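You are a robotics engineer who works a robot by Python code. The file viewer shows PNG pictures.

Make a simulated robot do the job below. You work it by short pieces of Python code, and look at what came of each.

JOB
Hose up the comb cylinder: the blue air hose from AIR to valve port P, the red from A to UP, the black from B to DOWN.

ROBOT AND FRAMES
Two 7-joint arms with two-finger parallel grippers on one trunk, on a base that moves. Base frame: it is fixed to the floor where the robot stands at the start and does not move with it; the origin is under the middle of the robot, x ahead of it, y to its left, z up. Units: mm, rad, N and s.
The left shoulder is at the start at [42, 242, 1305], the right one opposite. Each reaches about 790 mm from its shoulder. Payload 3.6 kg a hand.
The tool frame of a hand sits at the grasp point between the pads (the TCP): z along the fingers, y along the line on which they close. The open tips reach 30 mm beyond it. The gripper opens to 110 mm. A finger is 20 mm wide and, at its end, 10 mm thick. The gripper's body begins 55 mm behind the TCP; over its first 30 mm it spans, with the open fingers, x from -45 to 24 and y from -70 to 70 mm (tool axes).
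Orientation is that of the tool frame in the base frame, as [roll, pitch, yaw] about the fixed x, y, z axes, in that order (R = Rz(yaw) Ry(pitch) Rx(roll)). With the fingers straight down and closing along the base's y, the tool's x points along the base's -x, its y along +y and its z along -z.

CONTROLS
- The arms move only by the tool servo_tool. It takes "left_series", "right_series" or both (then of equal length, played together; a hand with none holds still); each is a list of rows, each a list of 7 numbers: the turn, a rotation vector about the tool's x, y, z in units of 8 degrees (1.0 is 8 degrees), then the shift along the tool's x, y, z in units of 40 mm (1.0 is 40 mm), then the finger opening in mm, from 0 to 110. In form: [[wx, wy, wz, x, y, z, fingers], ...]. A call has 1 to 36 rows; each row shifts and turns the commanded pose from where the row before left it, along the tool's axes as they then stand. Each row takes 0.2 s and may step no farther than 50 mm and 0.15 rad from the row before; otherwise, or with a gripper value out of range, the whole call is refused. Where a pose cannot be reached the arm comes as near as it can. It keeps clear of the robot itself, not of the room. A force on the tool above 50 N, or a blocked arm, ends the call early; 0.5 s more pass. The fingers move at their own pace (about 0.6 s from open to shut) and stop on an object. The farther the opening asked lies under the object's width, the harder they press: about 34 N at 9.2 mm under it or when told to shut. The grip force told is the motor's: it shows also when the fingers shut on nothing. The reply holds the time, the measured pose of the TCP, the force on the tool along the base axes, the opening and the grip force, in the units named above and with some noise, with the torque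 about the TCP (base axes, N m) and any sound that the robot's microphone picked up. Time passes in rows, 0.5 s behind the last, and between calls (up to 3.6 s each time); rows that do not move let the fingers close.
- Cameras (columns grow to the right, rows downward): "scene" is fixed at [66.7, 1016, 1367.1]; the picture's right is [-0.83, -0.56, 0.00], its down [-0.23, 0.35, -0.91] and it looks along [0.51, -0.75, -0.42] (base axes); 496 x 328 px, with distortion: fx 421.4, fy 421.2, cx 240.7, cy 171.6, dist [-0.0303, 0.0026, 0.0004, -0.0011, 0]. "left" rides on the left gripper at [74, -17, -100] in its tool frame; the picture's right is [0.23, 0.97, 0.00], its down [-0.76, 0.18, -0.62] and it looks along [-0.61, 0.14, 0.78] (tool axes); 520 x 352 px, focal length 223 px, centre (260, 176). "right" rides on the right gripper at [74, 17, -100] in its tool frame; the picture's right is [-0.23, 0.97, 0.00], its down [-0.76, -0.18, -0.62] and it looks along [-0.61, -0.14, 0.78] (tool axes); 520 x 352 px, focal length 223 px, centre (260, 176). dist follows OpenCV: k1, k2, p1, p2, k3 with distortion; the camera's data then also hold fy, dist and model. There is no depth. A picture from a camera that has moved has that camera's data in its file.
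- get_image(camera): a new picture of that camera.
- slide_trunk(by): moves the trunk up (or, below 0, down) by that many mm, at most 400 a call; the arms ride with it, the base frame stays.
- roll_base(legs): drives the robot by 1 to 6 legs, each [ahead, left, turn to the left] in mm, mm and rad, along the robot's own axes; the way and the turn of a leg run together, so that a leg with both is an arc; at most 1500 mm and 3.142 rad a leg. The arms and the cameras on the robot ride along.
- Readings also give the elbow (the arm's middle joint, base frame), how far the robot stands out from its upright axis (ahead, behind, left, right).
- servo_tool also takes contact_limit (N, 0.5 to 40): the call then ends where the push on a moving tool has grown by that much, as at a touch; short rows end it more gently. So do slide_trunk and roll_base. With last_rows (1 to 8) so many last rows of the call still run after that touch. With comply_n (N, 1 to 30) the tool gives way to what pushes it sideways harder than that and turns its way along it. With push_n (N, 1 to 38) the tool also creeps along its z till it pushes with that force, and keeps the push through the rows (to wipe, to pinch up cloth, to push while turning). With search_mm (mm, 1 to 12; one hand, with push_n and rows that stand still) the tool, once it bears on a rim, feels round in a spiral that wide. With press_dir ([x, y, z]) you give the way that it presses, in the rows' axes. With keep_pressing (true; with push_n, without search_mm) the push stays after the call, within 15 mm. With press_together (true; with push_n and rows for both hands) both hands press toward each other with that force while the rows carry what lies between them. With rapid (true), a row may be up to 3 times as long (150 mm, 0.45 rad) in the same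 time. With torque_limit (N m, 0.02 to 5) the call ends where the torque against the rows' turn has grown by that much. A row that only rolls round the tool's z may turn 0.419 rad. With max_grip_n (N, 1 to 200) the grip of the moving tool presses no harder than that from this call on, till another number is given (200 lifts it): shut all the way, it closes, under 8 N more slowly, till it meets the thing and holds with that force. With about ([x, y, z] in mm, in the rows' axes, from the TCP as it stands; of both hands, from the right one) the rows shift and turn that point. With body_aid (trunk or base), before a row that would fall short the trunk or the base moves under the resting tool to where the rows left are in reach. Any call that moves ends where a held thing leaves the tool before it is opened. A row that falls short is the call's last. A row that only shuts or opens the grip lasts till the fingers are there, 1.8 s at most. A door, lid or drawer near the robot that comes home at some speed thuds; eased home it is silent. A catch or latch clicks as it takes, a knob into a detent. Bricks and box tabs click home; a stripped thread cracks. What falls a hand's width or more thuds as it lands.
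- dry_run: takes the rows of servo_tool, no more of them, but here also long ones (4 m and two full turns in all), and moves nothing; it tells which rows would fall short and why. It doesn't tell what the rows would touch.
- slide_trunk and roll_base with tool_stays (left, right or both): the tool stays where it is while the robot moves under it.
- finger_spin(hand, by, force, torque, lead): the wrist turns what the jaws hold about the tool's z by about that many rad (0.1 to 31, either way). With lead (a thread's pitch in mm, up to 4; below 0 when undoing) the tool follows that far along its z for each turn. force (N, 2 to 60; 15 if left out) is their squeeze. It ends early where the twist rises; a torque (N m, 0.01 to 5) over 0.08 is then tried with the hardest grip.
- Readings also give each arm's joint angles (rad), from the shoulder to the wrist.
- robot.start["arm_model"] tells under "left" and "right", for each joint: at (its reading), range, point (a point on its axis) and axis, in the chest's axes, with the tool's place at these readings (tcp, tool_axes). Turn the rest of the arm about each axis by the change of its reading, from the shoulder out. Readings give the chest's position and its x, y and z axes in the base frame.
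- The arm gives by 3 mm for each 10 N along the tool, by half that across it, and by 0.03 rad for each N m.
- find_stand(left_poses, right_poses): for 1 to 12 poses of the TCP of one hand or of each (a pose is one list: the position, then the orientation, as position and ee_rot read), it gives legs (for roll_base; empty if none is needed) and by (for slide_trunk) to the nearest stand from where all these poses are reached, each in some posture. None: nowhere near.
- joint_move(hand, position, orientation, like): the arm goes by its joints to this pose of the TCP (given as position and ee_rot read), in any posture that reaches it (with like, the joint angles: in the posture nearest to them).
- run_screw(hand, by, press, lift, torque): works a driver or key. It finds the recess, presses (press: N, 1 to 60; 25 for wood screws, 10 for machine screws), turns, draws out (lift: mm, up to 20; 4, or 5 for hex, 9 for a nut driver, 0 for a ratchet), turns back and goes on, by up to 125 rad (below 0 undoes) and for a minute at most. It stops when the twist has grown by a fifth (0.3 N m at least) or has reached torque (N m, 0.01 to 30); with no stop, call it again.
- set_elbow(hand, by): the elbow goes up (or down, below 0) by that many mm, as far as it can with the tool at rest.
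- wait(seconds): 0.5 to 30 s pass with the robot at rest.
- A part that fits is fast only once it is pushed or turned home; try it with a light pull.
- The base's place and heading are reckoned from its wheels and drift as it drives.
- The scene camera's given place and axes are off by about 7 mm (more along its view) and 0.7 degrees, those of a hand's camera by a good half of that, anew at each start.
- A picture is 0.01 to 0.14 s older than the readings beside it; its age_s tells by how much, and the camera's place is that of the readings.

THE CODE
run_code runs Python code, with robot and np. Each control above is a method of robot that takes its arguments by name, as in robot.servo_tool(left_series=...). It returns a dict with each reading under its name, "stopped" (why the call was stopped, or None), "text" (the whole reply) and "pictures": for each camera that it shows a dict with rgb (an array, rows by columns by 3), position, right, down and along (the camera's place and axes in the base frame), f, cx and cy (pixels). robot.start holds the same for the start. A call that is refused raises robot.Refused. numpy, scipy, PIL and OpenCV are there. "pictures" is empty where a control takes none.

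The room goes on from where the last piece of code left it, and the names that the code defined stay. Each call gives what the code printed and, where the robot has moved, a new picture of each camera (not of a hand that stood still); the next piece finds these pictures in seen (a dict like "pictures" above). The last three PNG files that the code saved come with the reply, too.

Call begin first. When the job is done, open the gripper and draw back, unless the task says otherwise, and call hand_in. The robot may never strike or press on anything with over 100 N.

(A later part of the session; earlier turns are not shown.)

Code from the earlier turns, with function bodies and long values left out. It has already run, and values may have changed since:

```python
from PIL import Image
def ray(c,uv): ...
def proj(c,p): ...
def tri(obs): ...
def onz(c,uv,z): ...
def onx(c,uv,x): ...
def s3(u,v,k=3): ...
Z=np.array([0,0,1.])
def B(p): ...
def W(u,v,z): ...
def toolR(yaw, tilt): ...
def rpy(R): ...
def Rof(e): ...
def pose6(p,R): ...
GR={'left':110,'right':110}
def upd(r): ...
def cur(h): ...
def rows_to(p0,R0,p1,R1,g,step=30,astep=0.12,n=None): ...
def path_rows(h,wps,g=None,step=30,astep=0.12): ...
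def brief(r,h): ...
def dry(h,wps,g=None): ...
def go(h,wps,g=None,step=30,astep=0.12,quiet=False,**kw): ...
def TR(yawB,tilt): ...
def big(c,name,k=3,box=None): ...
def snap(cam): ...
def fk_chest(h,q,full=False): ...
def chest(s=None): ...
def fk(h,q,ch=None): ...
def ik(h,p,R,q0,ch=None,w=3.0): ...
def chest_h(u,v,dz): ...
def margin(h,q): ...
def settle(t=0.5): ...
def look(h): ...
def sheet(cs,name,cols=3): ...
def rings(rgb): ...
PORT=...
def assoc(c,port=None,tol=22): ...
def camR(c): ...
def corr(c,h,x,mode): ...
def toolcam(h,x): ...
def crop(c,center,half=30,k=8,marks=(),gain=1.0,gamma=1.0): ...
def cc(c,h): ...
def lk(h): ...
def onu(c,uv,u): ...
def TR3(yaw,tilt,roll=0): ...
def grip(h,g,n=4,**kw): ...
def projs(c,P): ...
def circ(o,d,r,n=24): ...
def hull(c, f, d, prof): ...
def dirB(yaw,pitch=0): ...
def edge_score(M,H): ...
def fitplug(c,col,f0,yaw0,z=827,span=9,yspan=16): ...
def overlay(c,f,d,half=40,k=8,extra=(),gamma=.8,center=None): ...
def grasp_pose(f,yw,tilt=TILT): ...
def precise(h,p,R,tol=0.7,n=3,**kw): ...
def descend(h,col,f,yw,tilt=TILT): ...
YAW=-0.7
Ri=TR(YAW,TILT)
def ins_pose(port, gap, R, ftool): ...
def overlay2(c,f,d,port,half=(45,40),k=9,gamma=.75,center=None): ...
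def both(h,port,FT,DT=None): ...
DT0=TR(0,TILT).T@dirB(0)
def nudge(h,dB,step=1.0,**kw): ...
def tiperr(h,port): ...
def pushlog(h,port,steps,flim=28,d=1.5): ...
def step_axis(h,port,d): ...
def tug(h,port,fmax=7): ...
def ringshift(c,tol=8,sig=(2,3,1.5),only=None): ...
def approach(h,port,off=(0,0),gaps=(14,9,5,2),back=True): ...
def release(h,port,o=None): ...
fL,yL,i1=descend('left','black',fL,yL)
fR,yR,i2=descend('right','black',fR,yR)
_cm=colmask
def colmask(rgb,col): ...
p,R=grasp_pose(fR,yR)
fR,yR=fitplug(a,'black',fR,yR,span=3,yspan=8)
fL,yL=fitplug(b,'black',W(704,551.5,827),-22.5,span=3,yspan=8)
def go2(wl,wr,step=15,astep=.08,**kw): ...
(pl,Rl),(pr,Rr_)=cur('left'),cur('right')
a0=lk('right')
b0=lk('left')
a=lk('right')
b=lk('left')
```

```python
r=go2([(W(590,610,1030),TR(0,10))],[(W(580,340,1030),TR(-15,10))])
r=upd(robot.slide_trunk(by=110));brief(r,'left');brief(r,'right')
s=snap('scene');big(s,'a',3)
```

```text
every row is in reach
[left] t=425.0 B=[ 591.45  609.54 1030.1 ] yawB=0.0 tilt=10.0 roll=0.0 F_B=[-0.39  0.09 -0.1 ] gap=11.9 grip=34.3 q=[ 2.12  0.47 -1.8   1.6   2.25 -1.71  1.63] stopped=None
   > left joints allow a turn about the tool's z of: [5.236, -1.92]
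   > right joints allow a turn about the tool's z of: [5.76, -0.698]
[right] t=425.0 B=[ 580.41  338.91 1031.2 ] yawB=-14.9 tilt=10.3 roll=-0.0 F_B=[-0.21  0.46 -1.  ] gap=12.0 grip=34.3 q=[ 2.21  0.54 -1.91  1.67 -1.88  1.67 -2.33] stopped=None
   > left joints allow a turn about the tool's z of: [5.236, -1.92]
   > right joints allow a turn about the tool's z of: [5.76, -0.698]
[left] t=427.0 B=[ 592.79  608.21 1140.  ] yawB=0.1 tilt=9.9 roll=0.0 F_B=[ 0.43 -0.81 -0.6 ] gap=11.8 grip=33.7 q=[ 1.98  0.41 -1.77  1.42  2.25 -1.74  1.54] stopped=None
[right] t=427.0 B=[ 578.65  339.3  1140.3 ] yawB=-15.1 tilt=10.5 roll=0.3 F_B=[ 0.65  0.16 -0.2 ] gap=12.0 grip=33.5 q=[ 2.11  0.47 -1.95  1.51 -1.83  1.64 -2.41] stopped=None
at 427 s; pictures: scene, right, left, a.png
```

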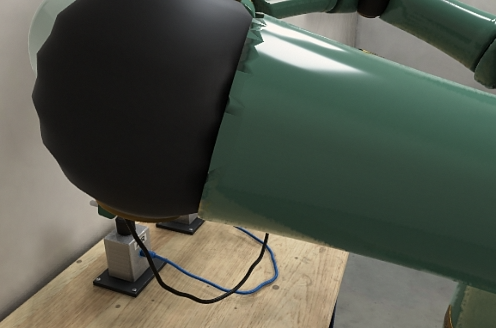

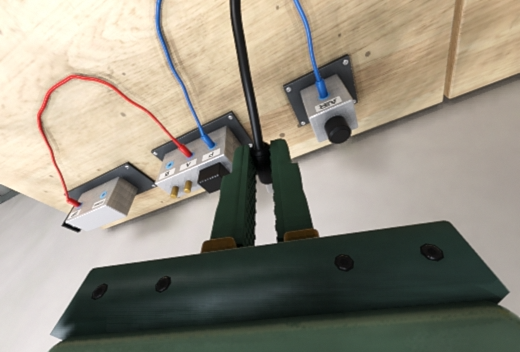

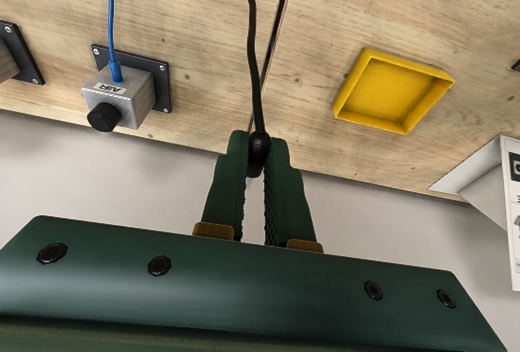

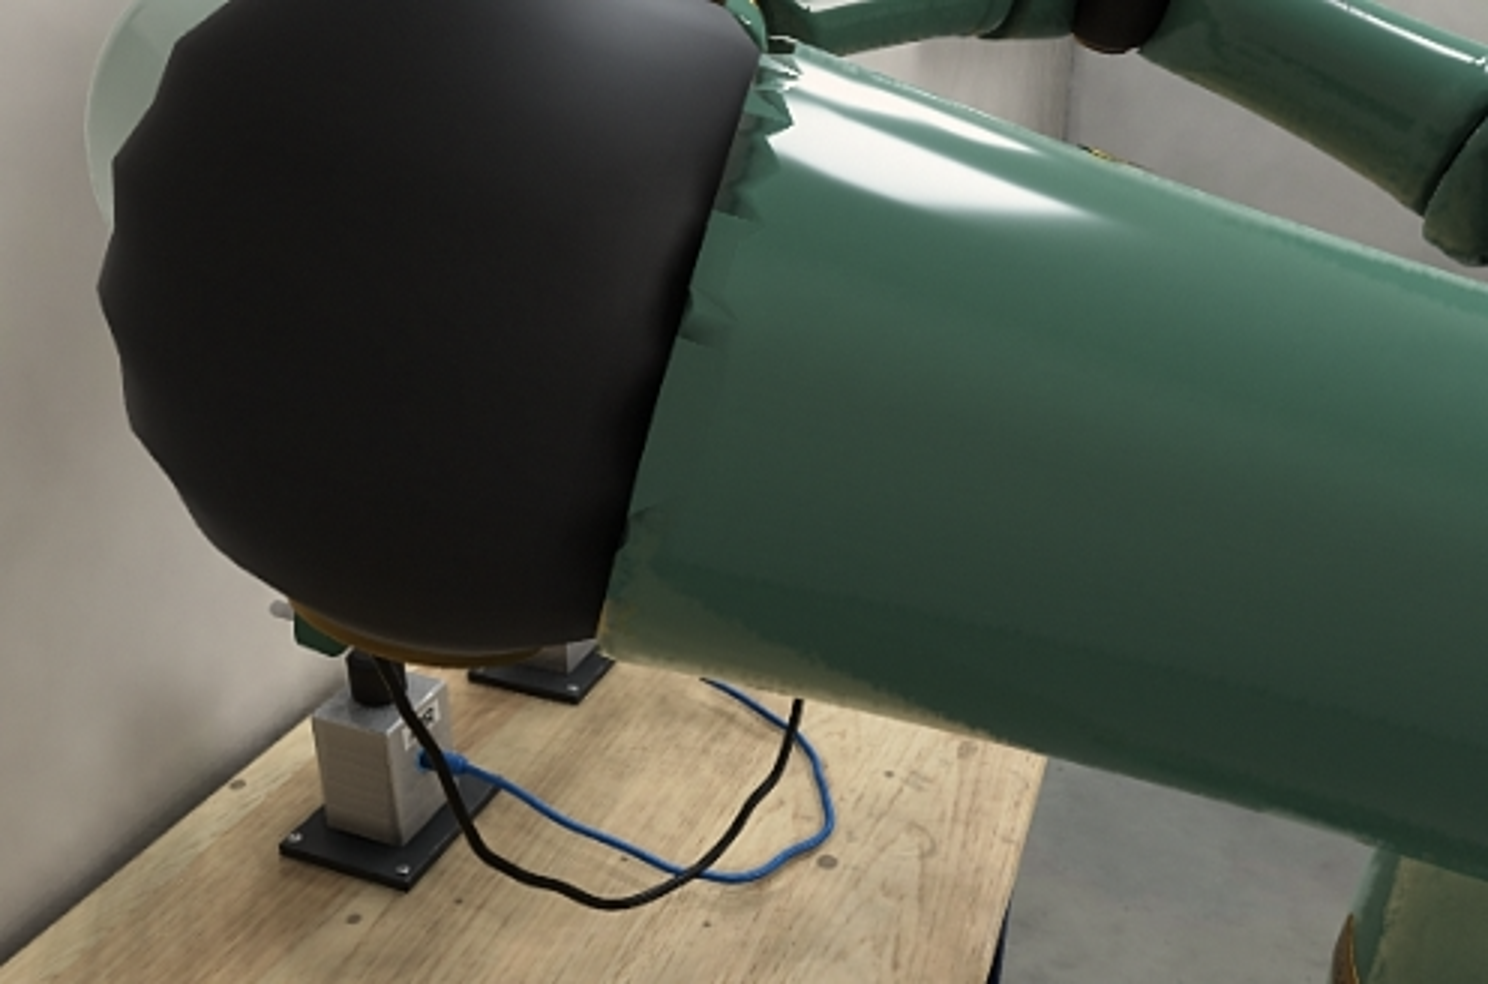

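```python
r=upd(robot.roll_base(legs=[[0,-490,0]]));brief(r,'left');brief(r,'right');print(B(r['robot x, y, heading']),r['robot x, y, heading'])
a=lk('right');b=lk('left');s=snap('scene')
sh=ringshift(a,tol=15,sig=(10,10,1));sh=ringshift(b,tol=15,sig=(10,10,1))
FTs={'right':np.array([-16.5,0,27.5]),'left':np.array([-16.3,0,28.0])}
ims=[]
for h,c in(('right',a),('left',b)):
    tp,tR=cur(h);ims.append(overlay(c,tp+tR@FTs[h],tR@DT0,gamma=.6))
sheet(ims,'a',2);big(s,'b',3)
```

```text
[left] t=430.9 B=[ 583.99  115.74 1139.5 ] yawB=-1.6 tilt=9.9 roll=0.1 F_B=[ 0.49 -0.11  0.1 ] gap=11.8 grip=34.1 q=[ 1.98  0.41 -1.77  1.42  2.25 -1.74  1.54] stopped=None
[right] t=430.9 B=[ 566.59 -153.57 1141.1 ] yawB=-16.6 tilt=10.2 roll=-0.0 F_B=[-0.79  0.59 -0.3 ] gap=12.0 grip=34.3 q=[ 2.11  0.47 -1.95  1.5  -1.83  1.64 -2.42] stopped=None
[21.78 19.24  0.19] [17.1, 23.5, 0.186]
rings ['B'] shift(B) [ 1.67 -3.34 -0.01] res 0.0027644593918694227
rings ['B'] shift(B) [ 1.85 -2.85  0.02] res 0.004860775384116778
at 432 s; pictures: scene, right, left, a.png, b.png
```

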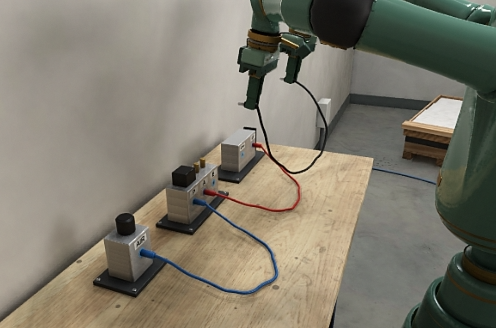

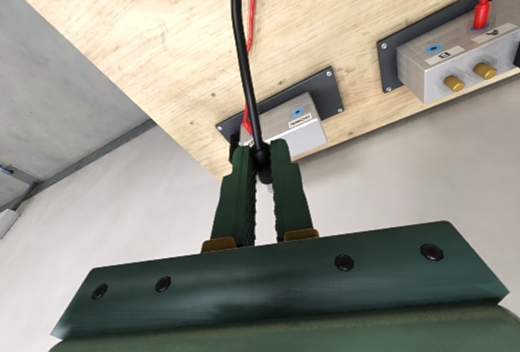

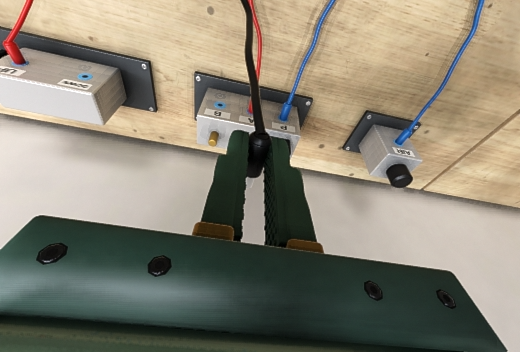

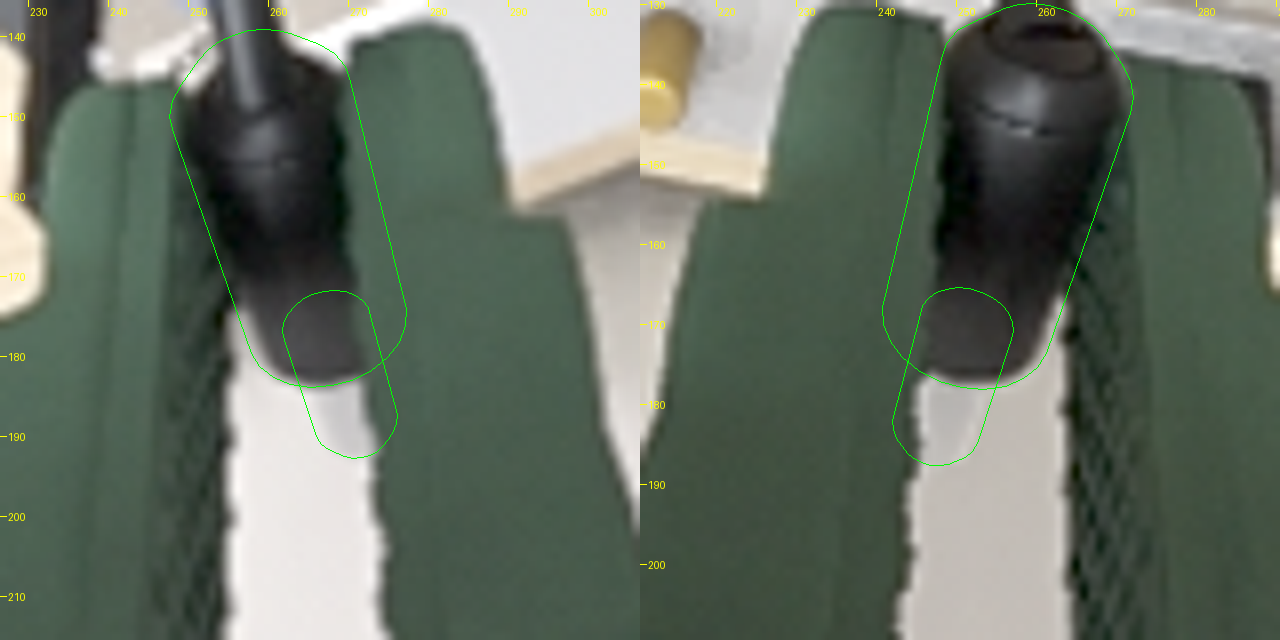

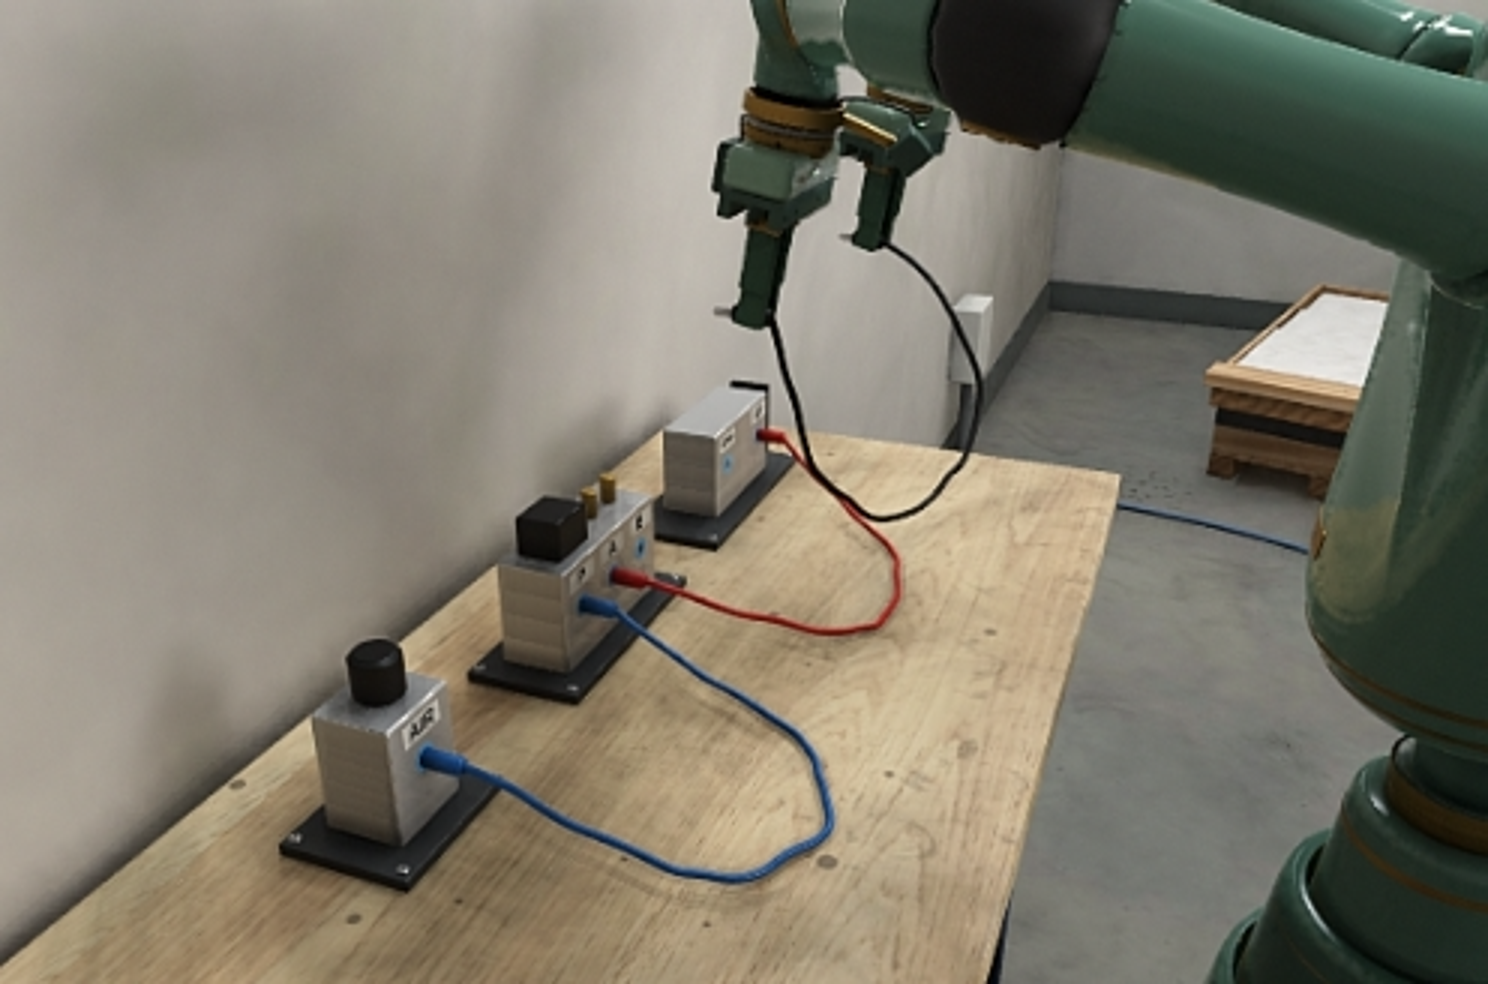

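```python
r=upd(robot.roll_base(legs=[[10,0,0.02]]));print(B(r['robot x, y, heading']),r['robot x, y, heading'])
r=go2([(W(530,85,1140),TR(0,10))],[(W(530,-165,1140),TR(-10,10))])
r=upd(robot.slide_trunk(by=-110));brief(r,'left');brief(r,'right')
s1=snap('scene')
r=go2([(W(580,75,965),TR(YAW,10))],[(W(580,-160,965),TR(-8,10))],step=10)
r=upd(robot.slide_trunk(by=-60,tool_stays='both'));brief(r,'left');brief(r,'right');print(r['chest position'])
a=lk('right');b=lk('left');s=snap('scene');sheet([s1,s],'a',2)
sh1=ringshift(a,tol=15,sig=(10,10,1));sh2=ringshift(b,tol=15,sig=(10,10,1))
```

```text
[30.84 17.13  0.2 ] [26.4, 23.4, 0.2]
every row is in reach
[left] t=434.5 B=[ 531.32   85.12 1139.7 ] yawB=0.1 tilt=9.6 roll=-0.0 F_B=[-0.59  1.05 -0.7 ] gap=11.8 grip=34.2 q=[ 2.05  0.39 -1.79  1.64  2.27 -1.7   1.76] stopped=None
   > left joints allow a turn about the tool's z of: [5.411, -1.92]
   > right joints allow a turn about the tool's z of: [5.934, -0.524]
[right] t=434.5 B=[ 530.85 -166.03 1139.5 ] yawB=-9.9 tilt=9.7 roll=0.0 F_B=[ 0.3  -0.48 -0.5 ] gap=12.0 grip=34.2 q=[ 2.16  0.63 -1.96  1.76 -1.85  1.63 -2.42] stopped=None
   > left joints allow a turn about the tool's z of: [5.411, -1.92]
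   > right joints allow a turn about the tool's z of: [5.934, -0.524]
[left] t=436.8 B=[ 529.57   86.94 1031.  ] yawB=0.1 tilt=9.7 roll=-0.0 F_B=[ 0.11 -0.43  0.  ] gap=11.8 grip=34.0 q=[ 2.23  0.41 -1.86  1.79  2.28 -1.62  1.82] stopped=None
[right] t=436.8 B=[ 530.54 -165.55 1030.6 ] yawB=-10.0 tilt=9.7 roll=-0.0 F_B=[ 0.12  0.08 -1.1 ] gap=12.0 grip=33.9 q=[ 2.23  0.69 -1.88  1.9  -1.92  1.7  -2.34] stopped=None
every row is in reach
[left] t=439.3 B=[582.67  74.66 962.7 ] yawB=-0.9 tilt=10.5 roll=0.0 F_B=[0.41 0.93 0.4 ] gap=11.8 grip=34.6 q=[ 2.04  0.34 -1.88  1.6   2.1  -1.54  1.69] stopped=None
   > left joints allow a turn about the tool's z of: [5.236, -1.745]
   > right joints allow a turn about the tool's z of: [5.76, -0.698]
[right] t=439.3 B=[ 582.57 -159.57  965.1 ] yawB=-8.0 tilt=10.2 roll=0.3 F_B=[-0.27  0.16 -0.3 ] gap=11.6 grip=33.9 q=[ 2.06  0.61 -1.91  1.72 -1.98  1.55 -2.39] stopped=None
   > left joints allow a turn about the tool's z of: [5.236, -1.745]
   > right joints allow a turn about the tool's z of: [5.76, -0.698]
[left] t=441.0 B=[582.84  74.52 963.  ] yawB=-0.9 tilt=10.5 roll=0.0 F_B=[ 0.1  -0.02 -0.2 ] gap=11.8 grip=33.8 q=[ 2.25  0.36 -1.84  1.68  2.25 -1.63  1.75] stopped=None
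[right] t=441.0 B=[ 582.03 -159.25  964.5 ] yawB=-8.0 tilt=10.2 roll=0.3 F_B=[-0.63 -0.07  0.1 ] gap=11.6 grip=33.7 q=[ 2.27  0.64 -1.87  1.8  -1.92  1.68 -2.42] stopped=None
[120.1, 43.9, 1075.2]
no rings
rings ['DOWN'] shift(B) [ 0.62 -3.65  0.06] res 0.0038193863485389556
at 442 s; pictures: scene, right, left, a.png
```

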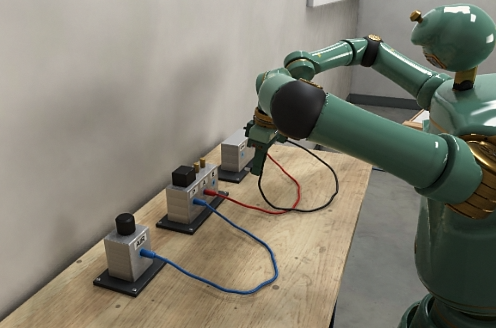

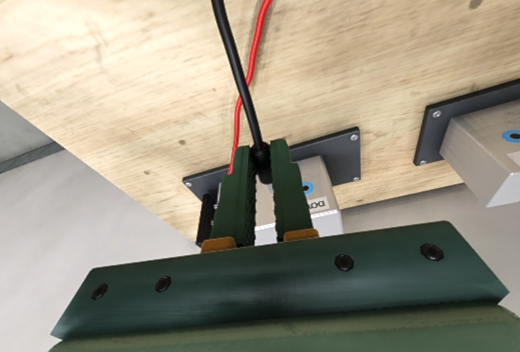

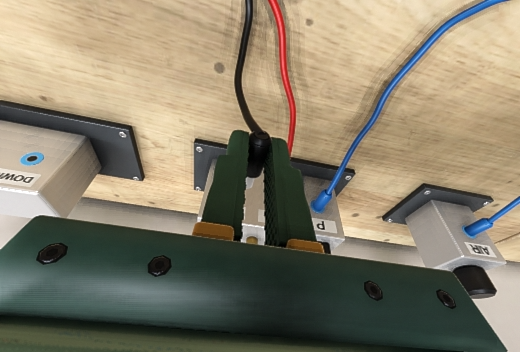

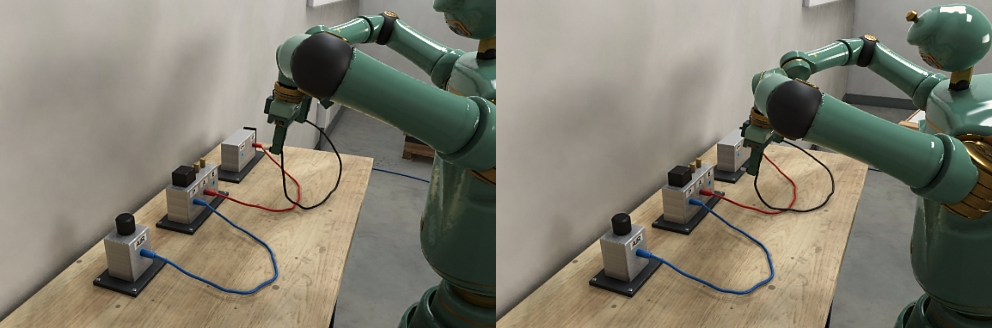

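```python
for k in PORT: PORT[k]=PORT[k]+W(1.0,-3.4,0)
FT=FTs['left']
r=go2([(ins_pose('B',32,Ri,FT),Ri)],[(W(655,-130,915),TR(12,12))],step=10)
print(dry('left',[(ins_pose('B',-28,Ri,FT),Ri)]))
approach('left','B',gaps=(20,11),back=False)
a,b=both('left','B',FT);sh=ringshift(a,only=('DOWN',));sh=ringshift(b)
```

```text
every row is in reach
[left] t=444.4 B=[639.86  64.64 906.1 ] yawB=-0.7 tilt=10.0 roll=0.1 F_B=[0.03 0.61 0.  ] gap=11.8 grip=34.1 q=[ 2.07  0.26 -1.85  1.4   2.14 -1.58  1.59] stopped=None
   > left joints allow a turn about the tool's z of: [4.887, -1.92]
   > right joints allow a turn about the tool's z of: [6.283, -0.175]
[right] t=444.4 B=[ 654.25 -131.01  916.  ] yawB=11.9 tilt=11.9 roll=-0.1 F_B=[ 0.   -0.92 -0.4 ] gap=11.7 grip=34.1 q=[ 2.11  0.48 -1.88  1.48 -1.89  1.5  -2.83] stopped=None
   > left joints allow a turn about the tool's z of: [4.887, -1.92]
   > right joints allow a turn about the tool's z of: [6.283, -0.175]
every row is in reach
 gap 20 [-19.09   1.09  -1.97]
 gap 11 [-10.1    0.13  -0.27]
tip-port (B) [-10.07   0.35  -0.17]
no rings
no rings
at 450 s; pictures: scene, right, left, a.png
```

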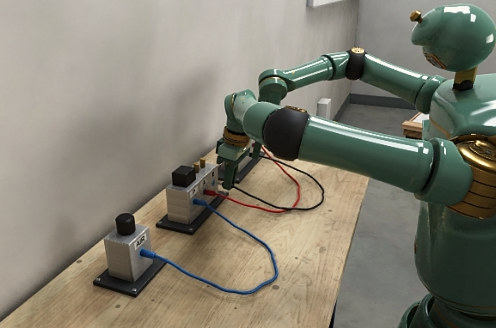

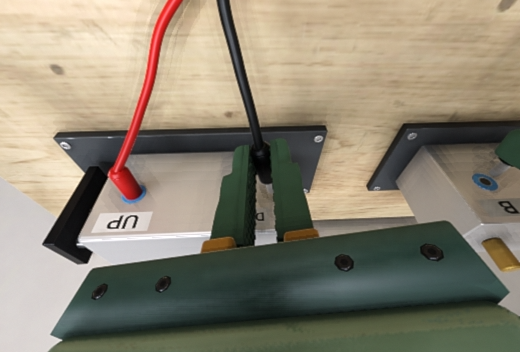

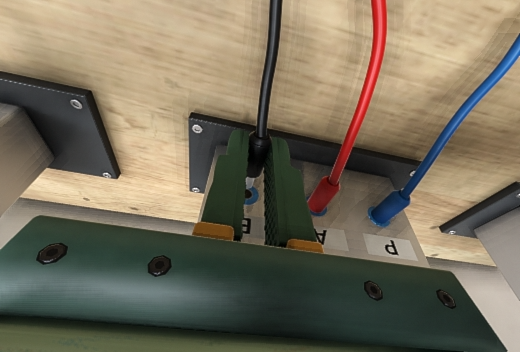

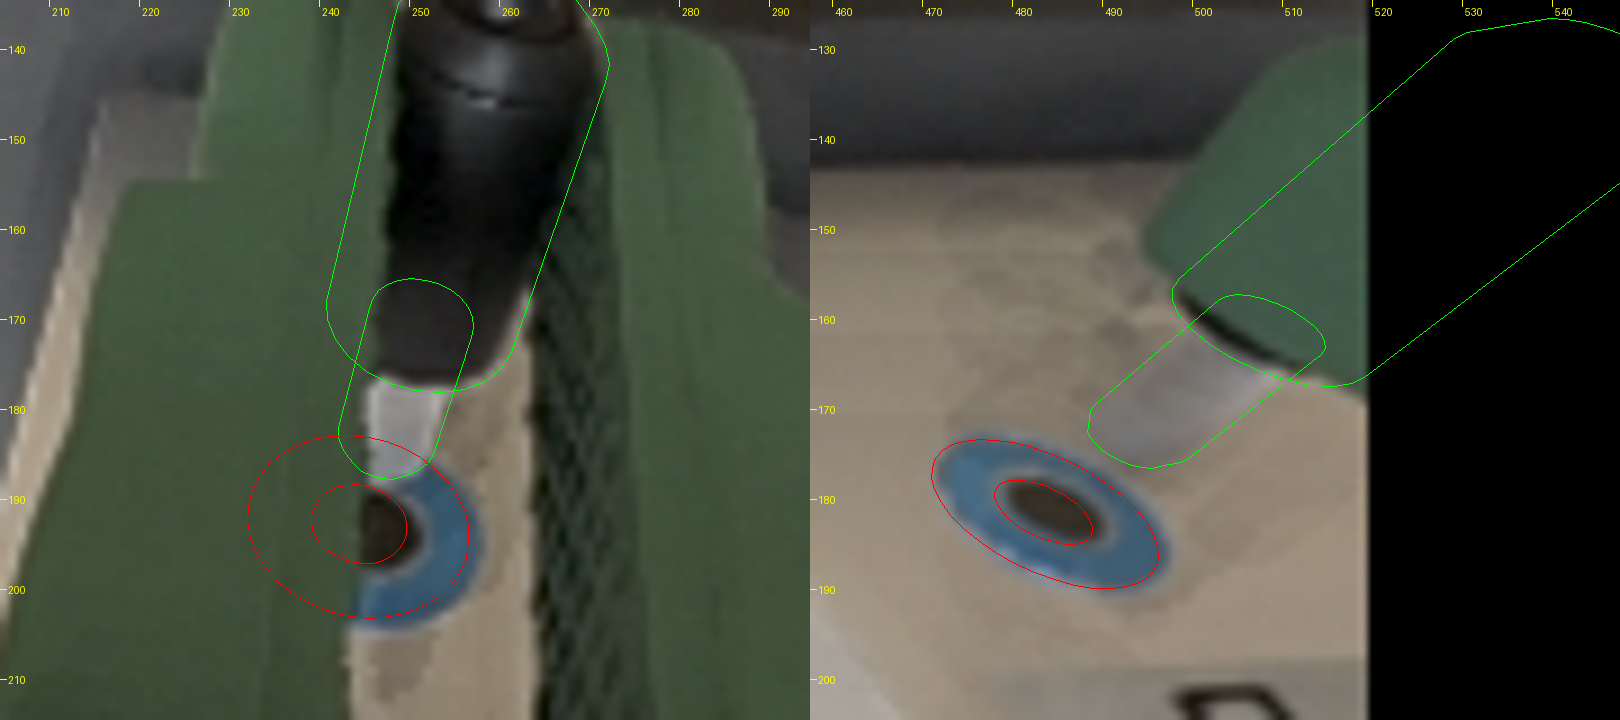

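```python
approach('left','B',off=(1.0,0.3),gaps=(5,1.5),back=False)
r=nudge('left',[11,0,0],contact_limit=10);e=tiperr('left','B');print(e)
if e[0]>4: r=pushlog('left','B',14,flim=22)
a,b=both('left','B',FT)
```

```text
gap 5 [-5.36 -1.16  1.33]
 gap 1.5 [-1.17  2.25 -0.67]
[left] t=455.2 B=[682.65  64.99 903.8 ] yawB=-0.8 tilt=9.7 roll=-0.3 F_B=[-3.99 -2.29  0.3 ] gap=11.8 grip=33.8 q=[ 2.01  0.18 -1.81  1.14  2.16 -1.62  1.43] stopped=None
   > left joints allow a turn about the tool's z of: [4.538, -1.92]
[ 8.65  0.8  -0.55]
0 [ 9.01  1.13 -1.38] [-6.73 -0.43  1.3 ] 11.8 []
1 [ 9.32  1.17 -1.48] [-7.78 -1.54  3.3 ] 11.8 []
2 [10.62  0.12  1.07] [-11.21  -1.85   4.  ] 11.8 []
3 [10.98  0.13  1.1 ] [-11.57  -1.57   2.9 ] 11.8 []
4 [12.34  0.09 -0.45] [-15.81  -0.37   1.2 ] 11.8 []
5 [14.49  1.06 -1.27] [-11.88  -2.11   3.  ] 11.8 ['heard: snap']
6 [14.97  1.09 -1.35] [-13.5  -3.    2.9] 11.8 []
7 [16.02  0.84 -0.63] [-16.66  -1.52   2.1 ] 11.8 []
8 [16.11  0.72 -0.56] [-22.39  -1.55   2.8 ] 11.8 []
tip-port (B) [16.07  0.52 -0.63]
at 462 s; pictures: scene, left, a.png
```

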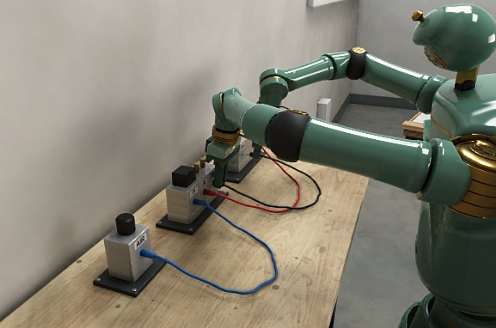

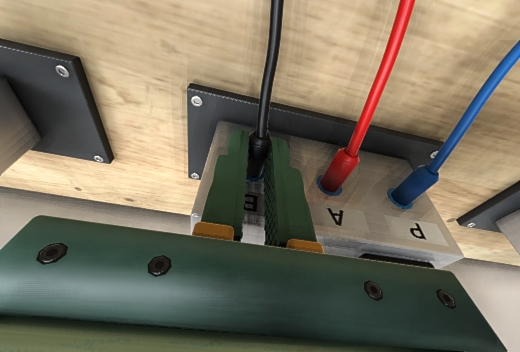

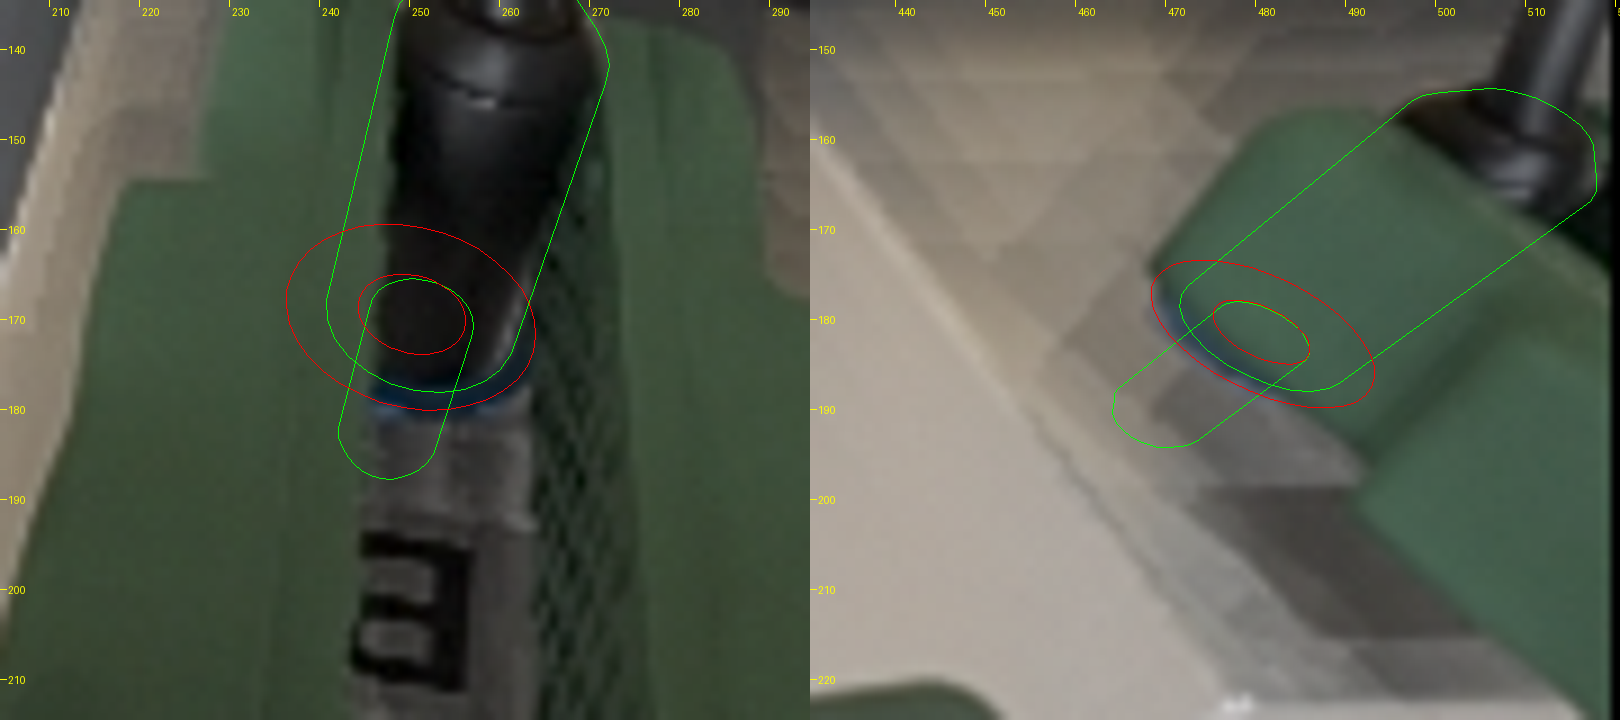

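```python
release('left','B','right')
Image.open('a.png').save('b.png')
FT=FTs['right']
r=go('right',[(ins_pose('DOWN',32,Ri,FT),Ri)],step=8)
print(dry('right',[(ins_pose('DOWN',-28,Ri,FT),Ri)]))
wps=[(W(620,70,1010),TR(-35,20)),(W(620,20,990),TR(-70,32)),(W(622,0,940),TR(-70,35))]
print(dry('left',wps))
r=go('left',wps,g=110,step=20)
approach('right','DOWN',off=(0.5,0),gaps=(20,11),back=False)
a,b=both('right','DOWN',FT)
```

```text
-5.792423534362985 [16.12  0.82 -0.43] [-4.98 -4.27  0.3 ] 11.8 []
   -1.2 [16.07  0.87 -0.56] [-0.57 -5.19  1.3 ] 11.8 []
   -1.2 [16.05  0.79 -0.41] [ 1.63 -4.43  0.4 ] 11.8 []
   -1.2 [15.99  0.85 -0.44] [ 2.99 -3.28  2.  ] 11.8 []
   -1.2 [15.8   1.29  0.94] [ 9.9  -5.44 -0.6 ] 11.8 []
   2.969079248264487 [15.75  1.22  0.93] [ 0.85 -4.26  1.3 ] 11.8 []
[left] t=469.0 B=[689.9   65.84 904.7 ] yawB=-1.0 tilt=9.5 roll=-0.5 F_B=[ 1.   -0.12  0.2 ] gap=29.5 grip=0.0 q=[ 2.    0.17 -1.8   1.09  2.16 -1.62  1.4 ] stopped=None
   > left joints allow a turn about the tool's z of: [4.538, -1.92]
[left] t=471.4 B=[669.45  65.97 982.  ] yawB=-0.5 tilt=9.9 roll=0.1 F_B=[ 1.04  1.   -0.1 ] gap=29.5 grip=0.1 q=[ 2.15  0.19 -1.77  1.17  2.31 -1.77  1.51] stopped=None
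   > left joints allow a turn about the tool's z of: [5.061, -1.92]
[right] t=473.2 B=[ 642.01 -145.1   901.1 ] yawB=-0.9 tilt=9.9 roll=-0.0 F_B=[ 0.51 -0.01 -0.2 ] gap=11.6 grip=34.2 q=[ 2.1   0.51 -1.9   1.52 -1.93  1.53 -2.6 ] stopped=None
   > right joints allow a turn about the tool's z of: [6.109, -0.349]
every row is in reach
every row is in reach
[left] t=477.1 B=[623.25  -0.1  941.  ] yawB=-70.2 tilt=35.0 roll=-0.2 F_B=[-0.03  0.31  0.2 ] gap=110.0 grip=0.0 q=[ 1.75  0.41 -1.36  1.58  1.91 -1.34  0.32] stopped=None
   > left joints allow a turn about the tool's z of: [3.316, -3.491]
 gap 20 [-21.84   0.7   -0.8 ]
 gap 11 [-10.45   0.46   0.7 ]
tip-port (B) [-10.44   0.59   0.7 ]
at 481 s; pictures: scene, right, left, b.png, a.png
```

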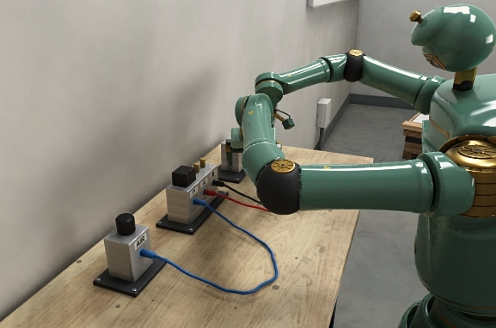

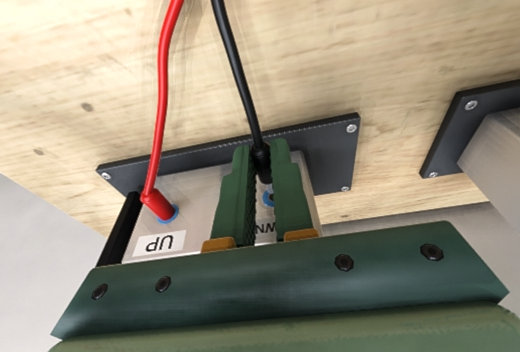

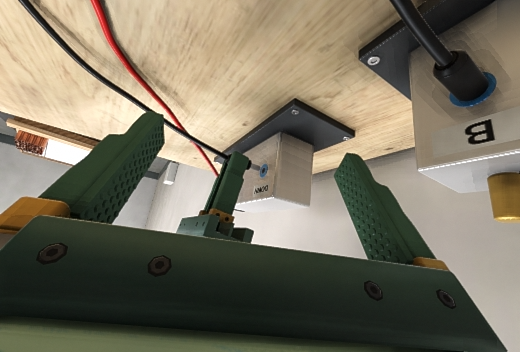

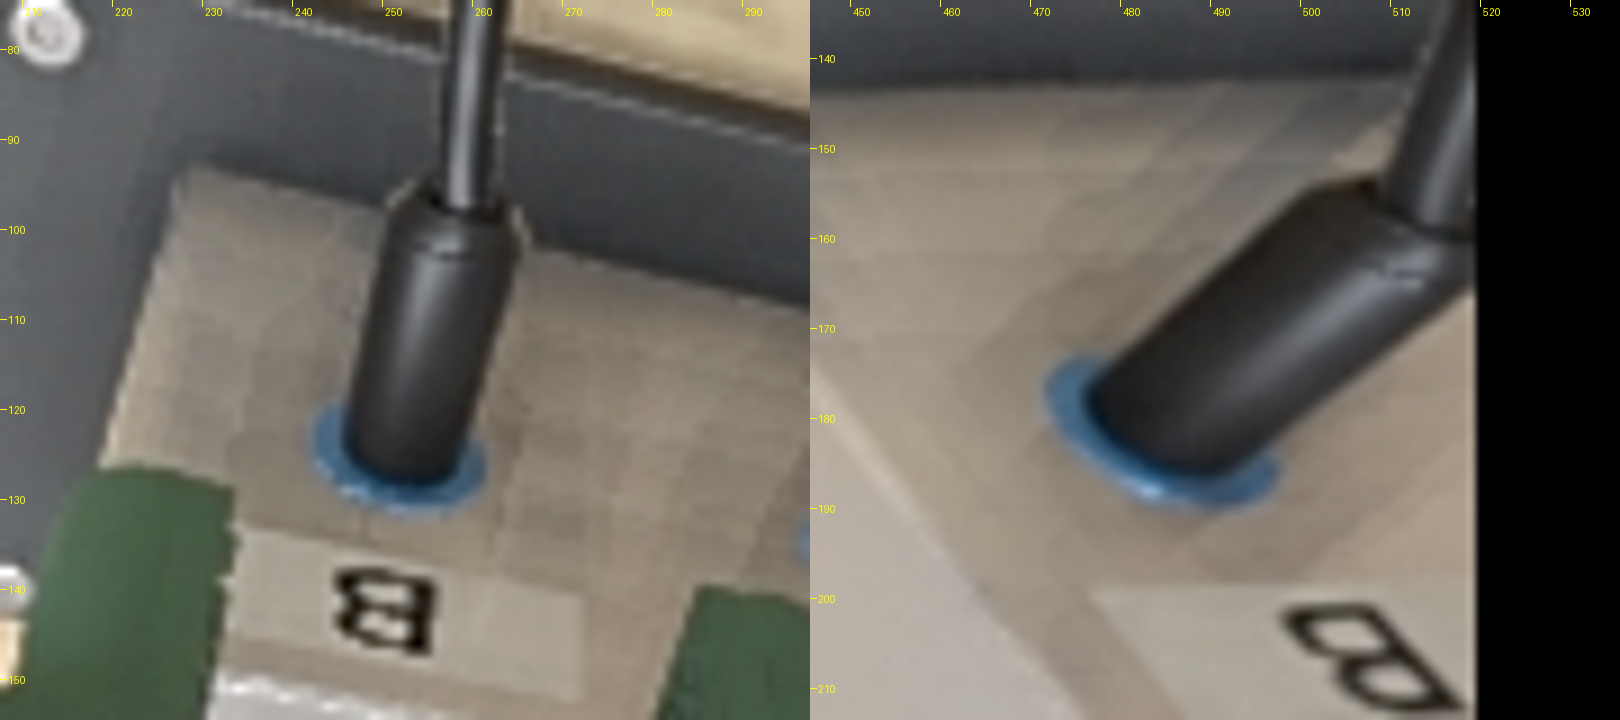

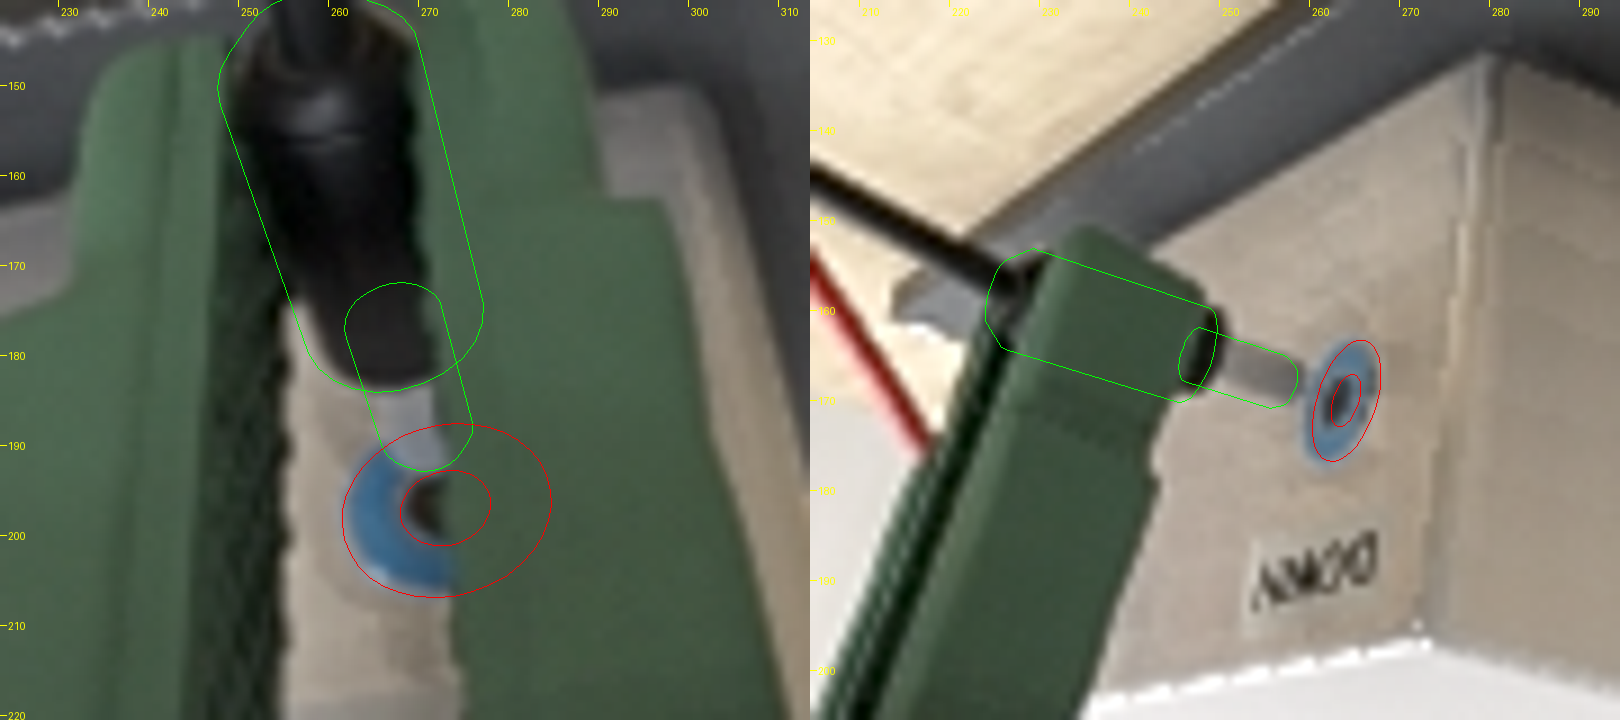

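```python
approach('right','DOWN',off=(0.3,0.3),gaps=(5,2),back=False)
r=nudge('right',[11,0,0],contact_limit=10);e=tiperr('right','DOWN');print(e)
if e[0]>4: r=pushlog('right','DOWN',14,flim=22)
a,b=both('right','DOWN',FT)
```

```text
gap 5 [-3.99 -1.91 -1.  ]
 gap 2 [-2.67  1.43  0.9 ]
[right] t=487.1 B=[ 678.51 -144.48  905.5 ] yawB=-0.8 tilt=9.8 roll=-0.1 F_B=[-6.83 -2.17  2.  ] gap=11.6 grip=33.9 q=[ 2.08  0.42 -1.9   1.31 -1.89  1.54 -2.73] stopped=None
   > right joints allow a turn about the tool's z of: [6.109, -0.175]
[6.54 1.02 1.96]
0 [7.05 0.88 2.06] [-8.51 -2.1   3.6 ] 11.6 []
1 [7.29 0.38 1.8 ] [-11.94  -2.41   3.3 ] 11.6 []
2 [7.79 0.34 1.87] [-15.31  -3.34   3.2 ] 11.6 []
3 [8.46 0.52 1.87] [-16.23  -5.8    5.7 ] 11.8 []
4 [12.48  0.41  1.77] [-12.28  -4.48   4.  ] 11.6 ['heard: snap']
5 [12.4   0.47  1.77] [-15.94  -4.43   3.8 ] 11.5 []
6 [12.52  0.49  1.72] [-21.48  -5.01   3.9 ] 11.5 []
7 [12.55  0.34  1.65] [-24.53  -4.48   3.8 ] 11.5 []
tip-port (B) [12.55  0.19  1.75]
at 493 s; pictures: scene, right, a.png
```

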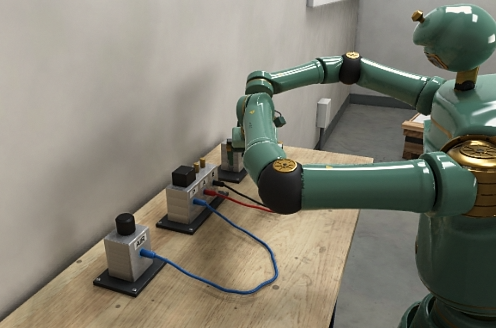

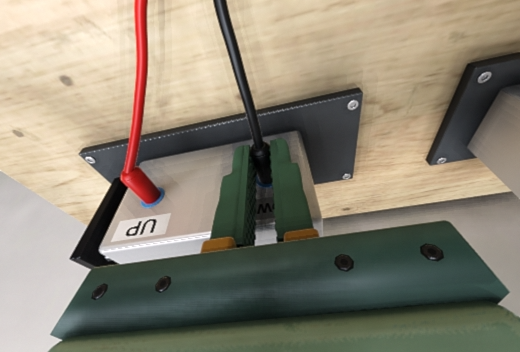

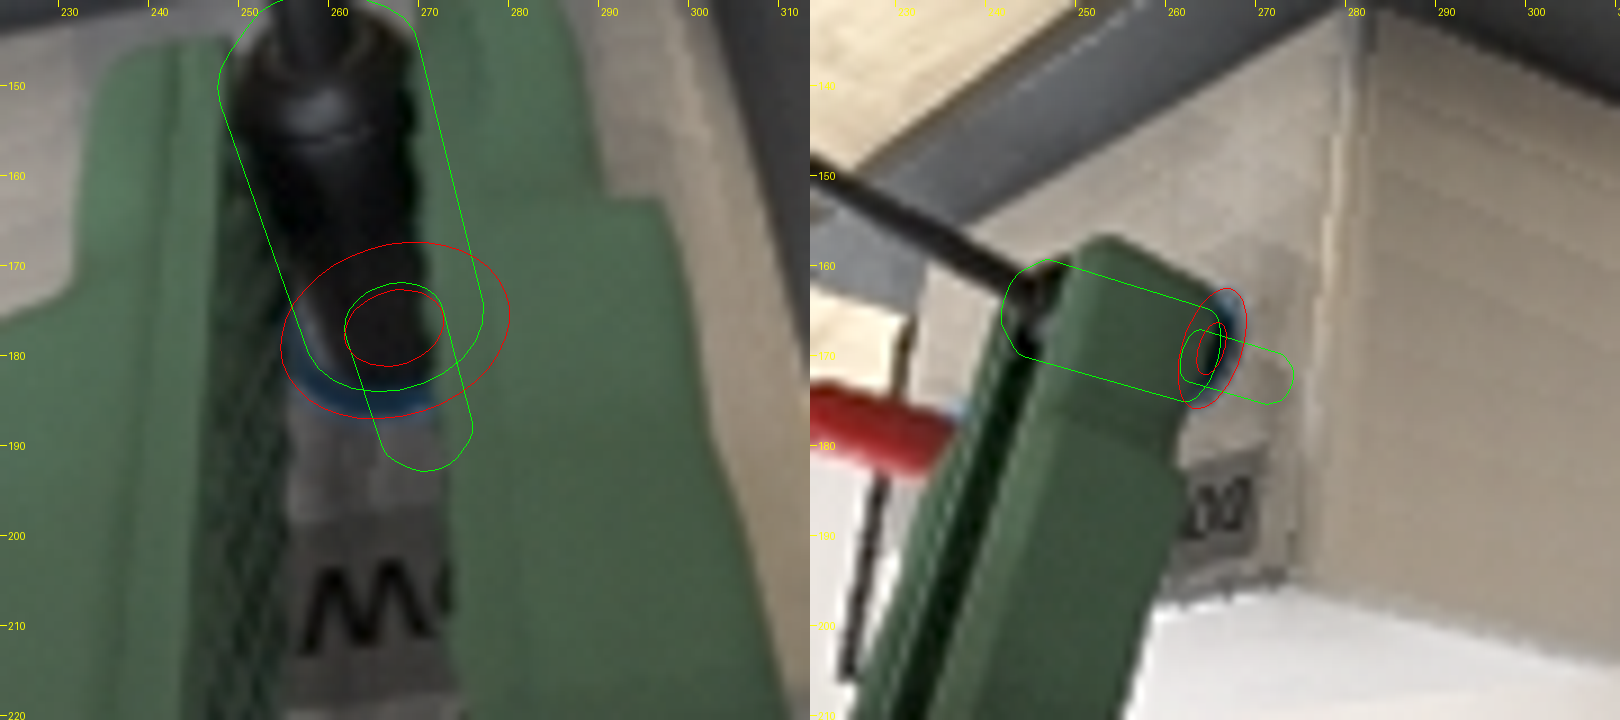

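```python
release('right','DOWN','left')
go('left',[(W(590,60,1030),TR(-60,25)),(W(540,250,1050),TR(-10,10))],g=110)
go('right',[(W(540,-70,1050),TR(0,10))],g=110)
r=settle(3);print([l for l in r['text'].split('\n') if 'heard' in l])
a=lk('right');b=lk('left');s=snap('scene')
im=Image.fromarray(np.vstack([np.rot90(a['rgb'][:250],2),np.rot90(b['rgb'][:250],2)]));im.resize((im.width*3,im.height*3),Image.BICUBIC).save('b.png');big(s,'c',3)
```

```text
-6.304826684960234 [12.43  0.6   1.6 ] [-10.78  -4.18   2.7 ] 11.5 []
   -1.2 [12.43  0.6   1.68] [-4.94  0.32  2.3 ] 11.6 []
   -1.2 [12.46  0.48  1.7 ] [ 1.26 -2.31  1.  ] 11.6 []
   -1.2 [12.49  0.38  1.77] [ 2.26 -1.9   2.2 ] 11.6 []
   -1.2 [12.4   0.45  1.71] [2.92 0.31 0.9 ] 11.6 []
   -1.2 [13.31  0.01  0.8 ] [9.5  0.98 2.9 ] 11.6 []
   2.8502195364217573 [13.28  0.03  0.78] [ 3.92 -0.31  1.3 ] 11.6 []
[right] t=499.8 B=[ 683.63 -143.57  904.1 ] yawB=-0.7 tilt=10.3 roll=-0.1 F_B=[ 0.18 -0.55 -0.1 ] gap=29.5 grip=0.1 q=[ 2.08  0.42 -1.9   1.3  -1.89  1.54 -2.74] stopped=None
   > right joints allow a turn about the tool's z of: [6.109, -0.175]
[right] t=502.0 B=[ 663.12 -142.3   982.4 ] yawB=-0.8 tilt=10.0 roll=0.0 F_B=[ 0.22  0.05 -0.3 ] gap=29.5 grip=0.0 q=[ 2.24  0.44 -1.89  1.35 -1.83  1.68 -2.79] stopped=None
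   > right joints allow a turn about the tool's z of: [6.109, -0.175]
[left] t=505.4 B=[ 537.6   251.61 1047.9 ] yawB=-10.1 tilt=10.3 roll=-0.3 F_B=[0.31 0.03 0.7 ] gap=110.0 grip=0.0 q=[ 2.42  0.92 -1.75  1.93  2.5  -1.94  1.47] stopped=None
   > left joints allow a turn about the tool's z of: [5.061, -1.92]
[right] t=507.1 B=[ 540.26  -72.76 1049.8 ] yawB=-0.3 tilt=10.3 roll=-0.1 F_B=[ 0.47 -1.13  0.6 ] gap=110.1 grip=0.0 q=[ 2.43  0.44 -1.76  1.75 -1.78  1.81 -2.46] stopped=None
   > right joints allow a turn about the tool's z of: [5.934, -0.524]
[]
at 511 s; pictures: scene, right, left, a.png, b.png, c.png
```

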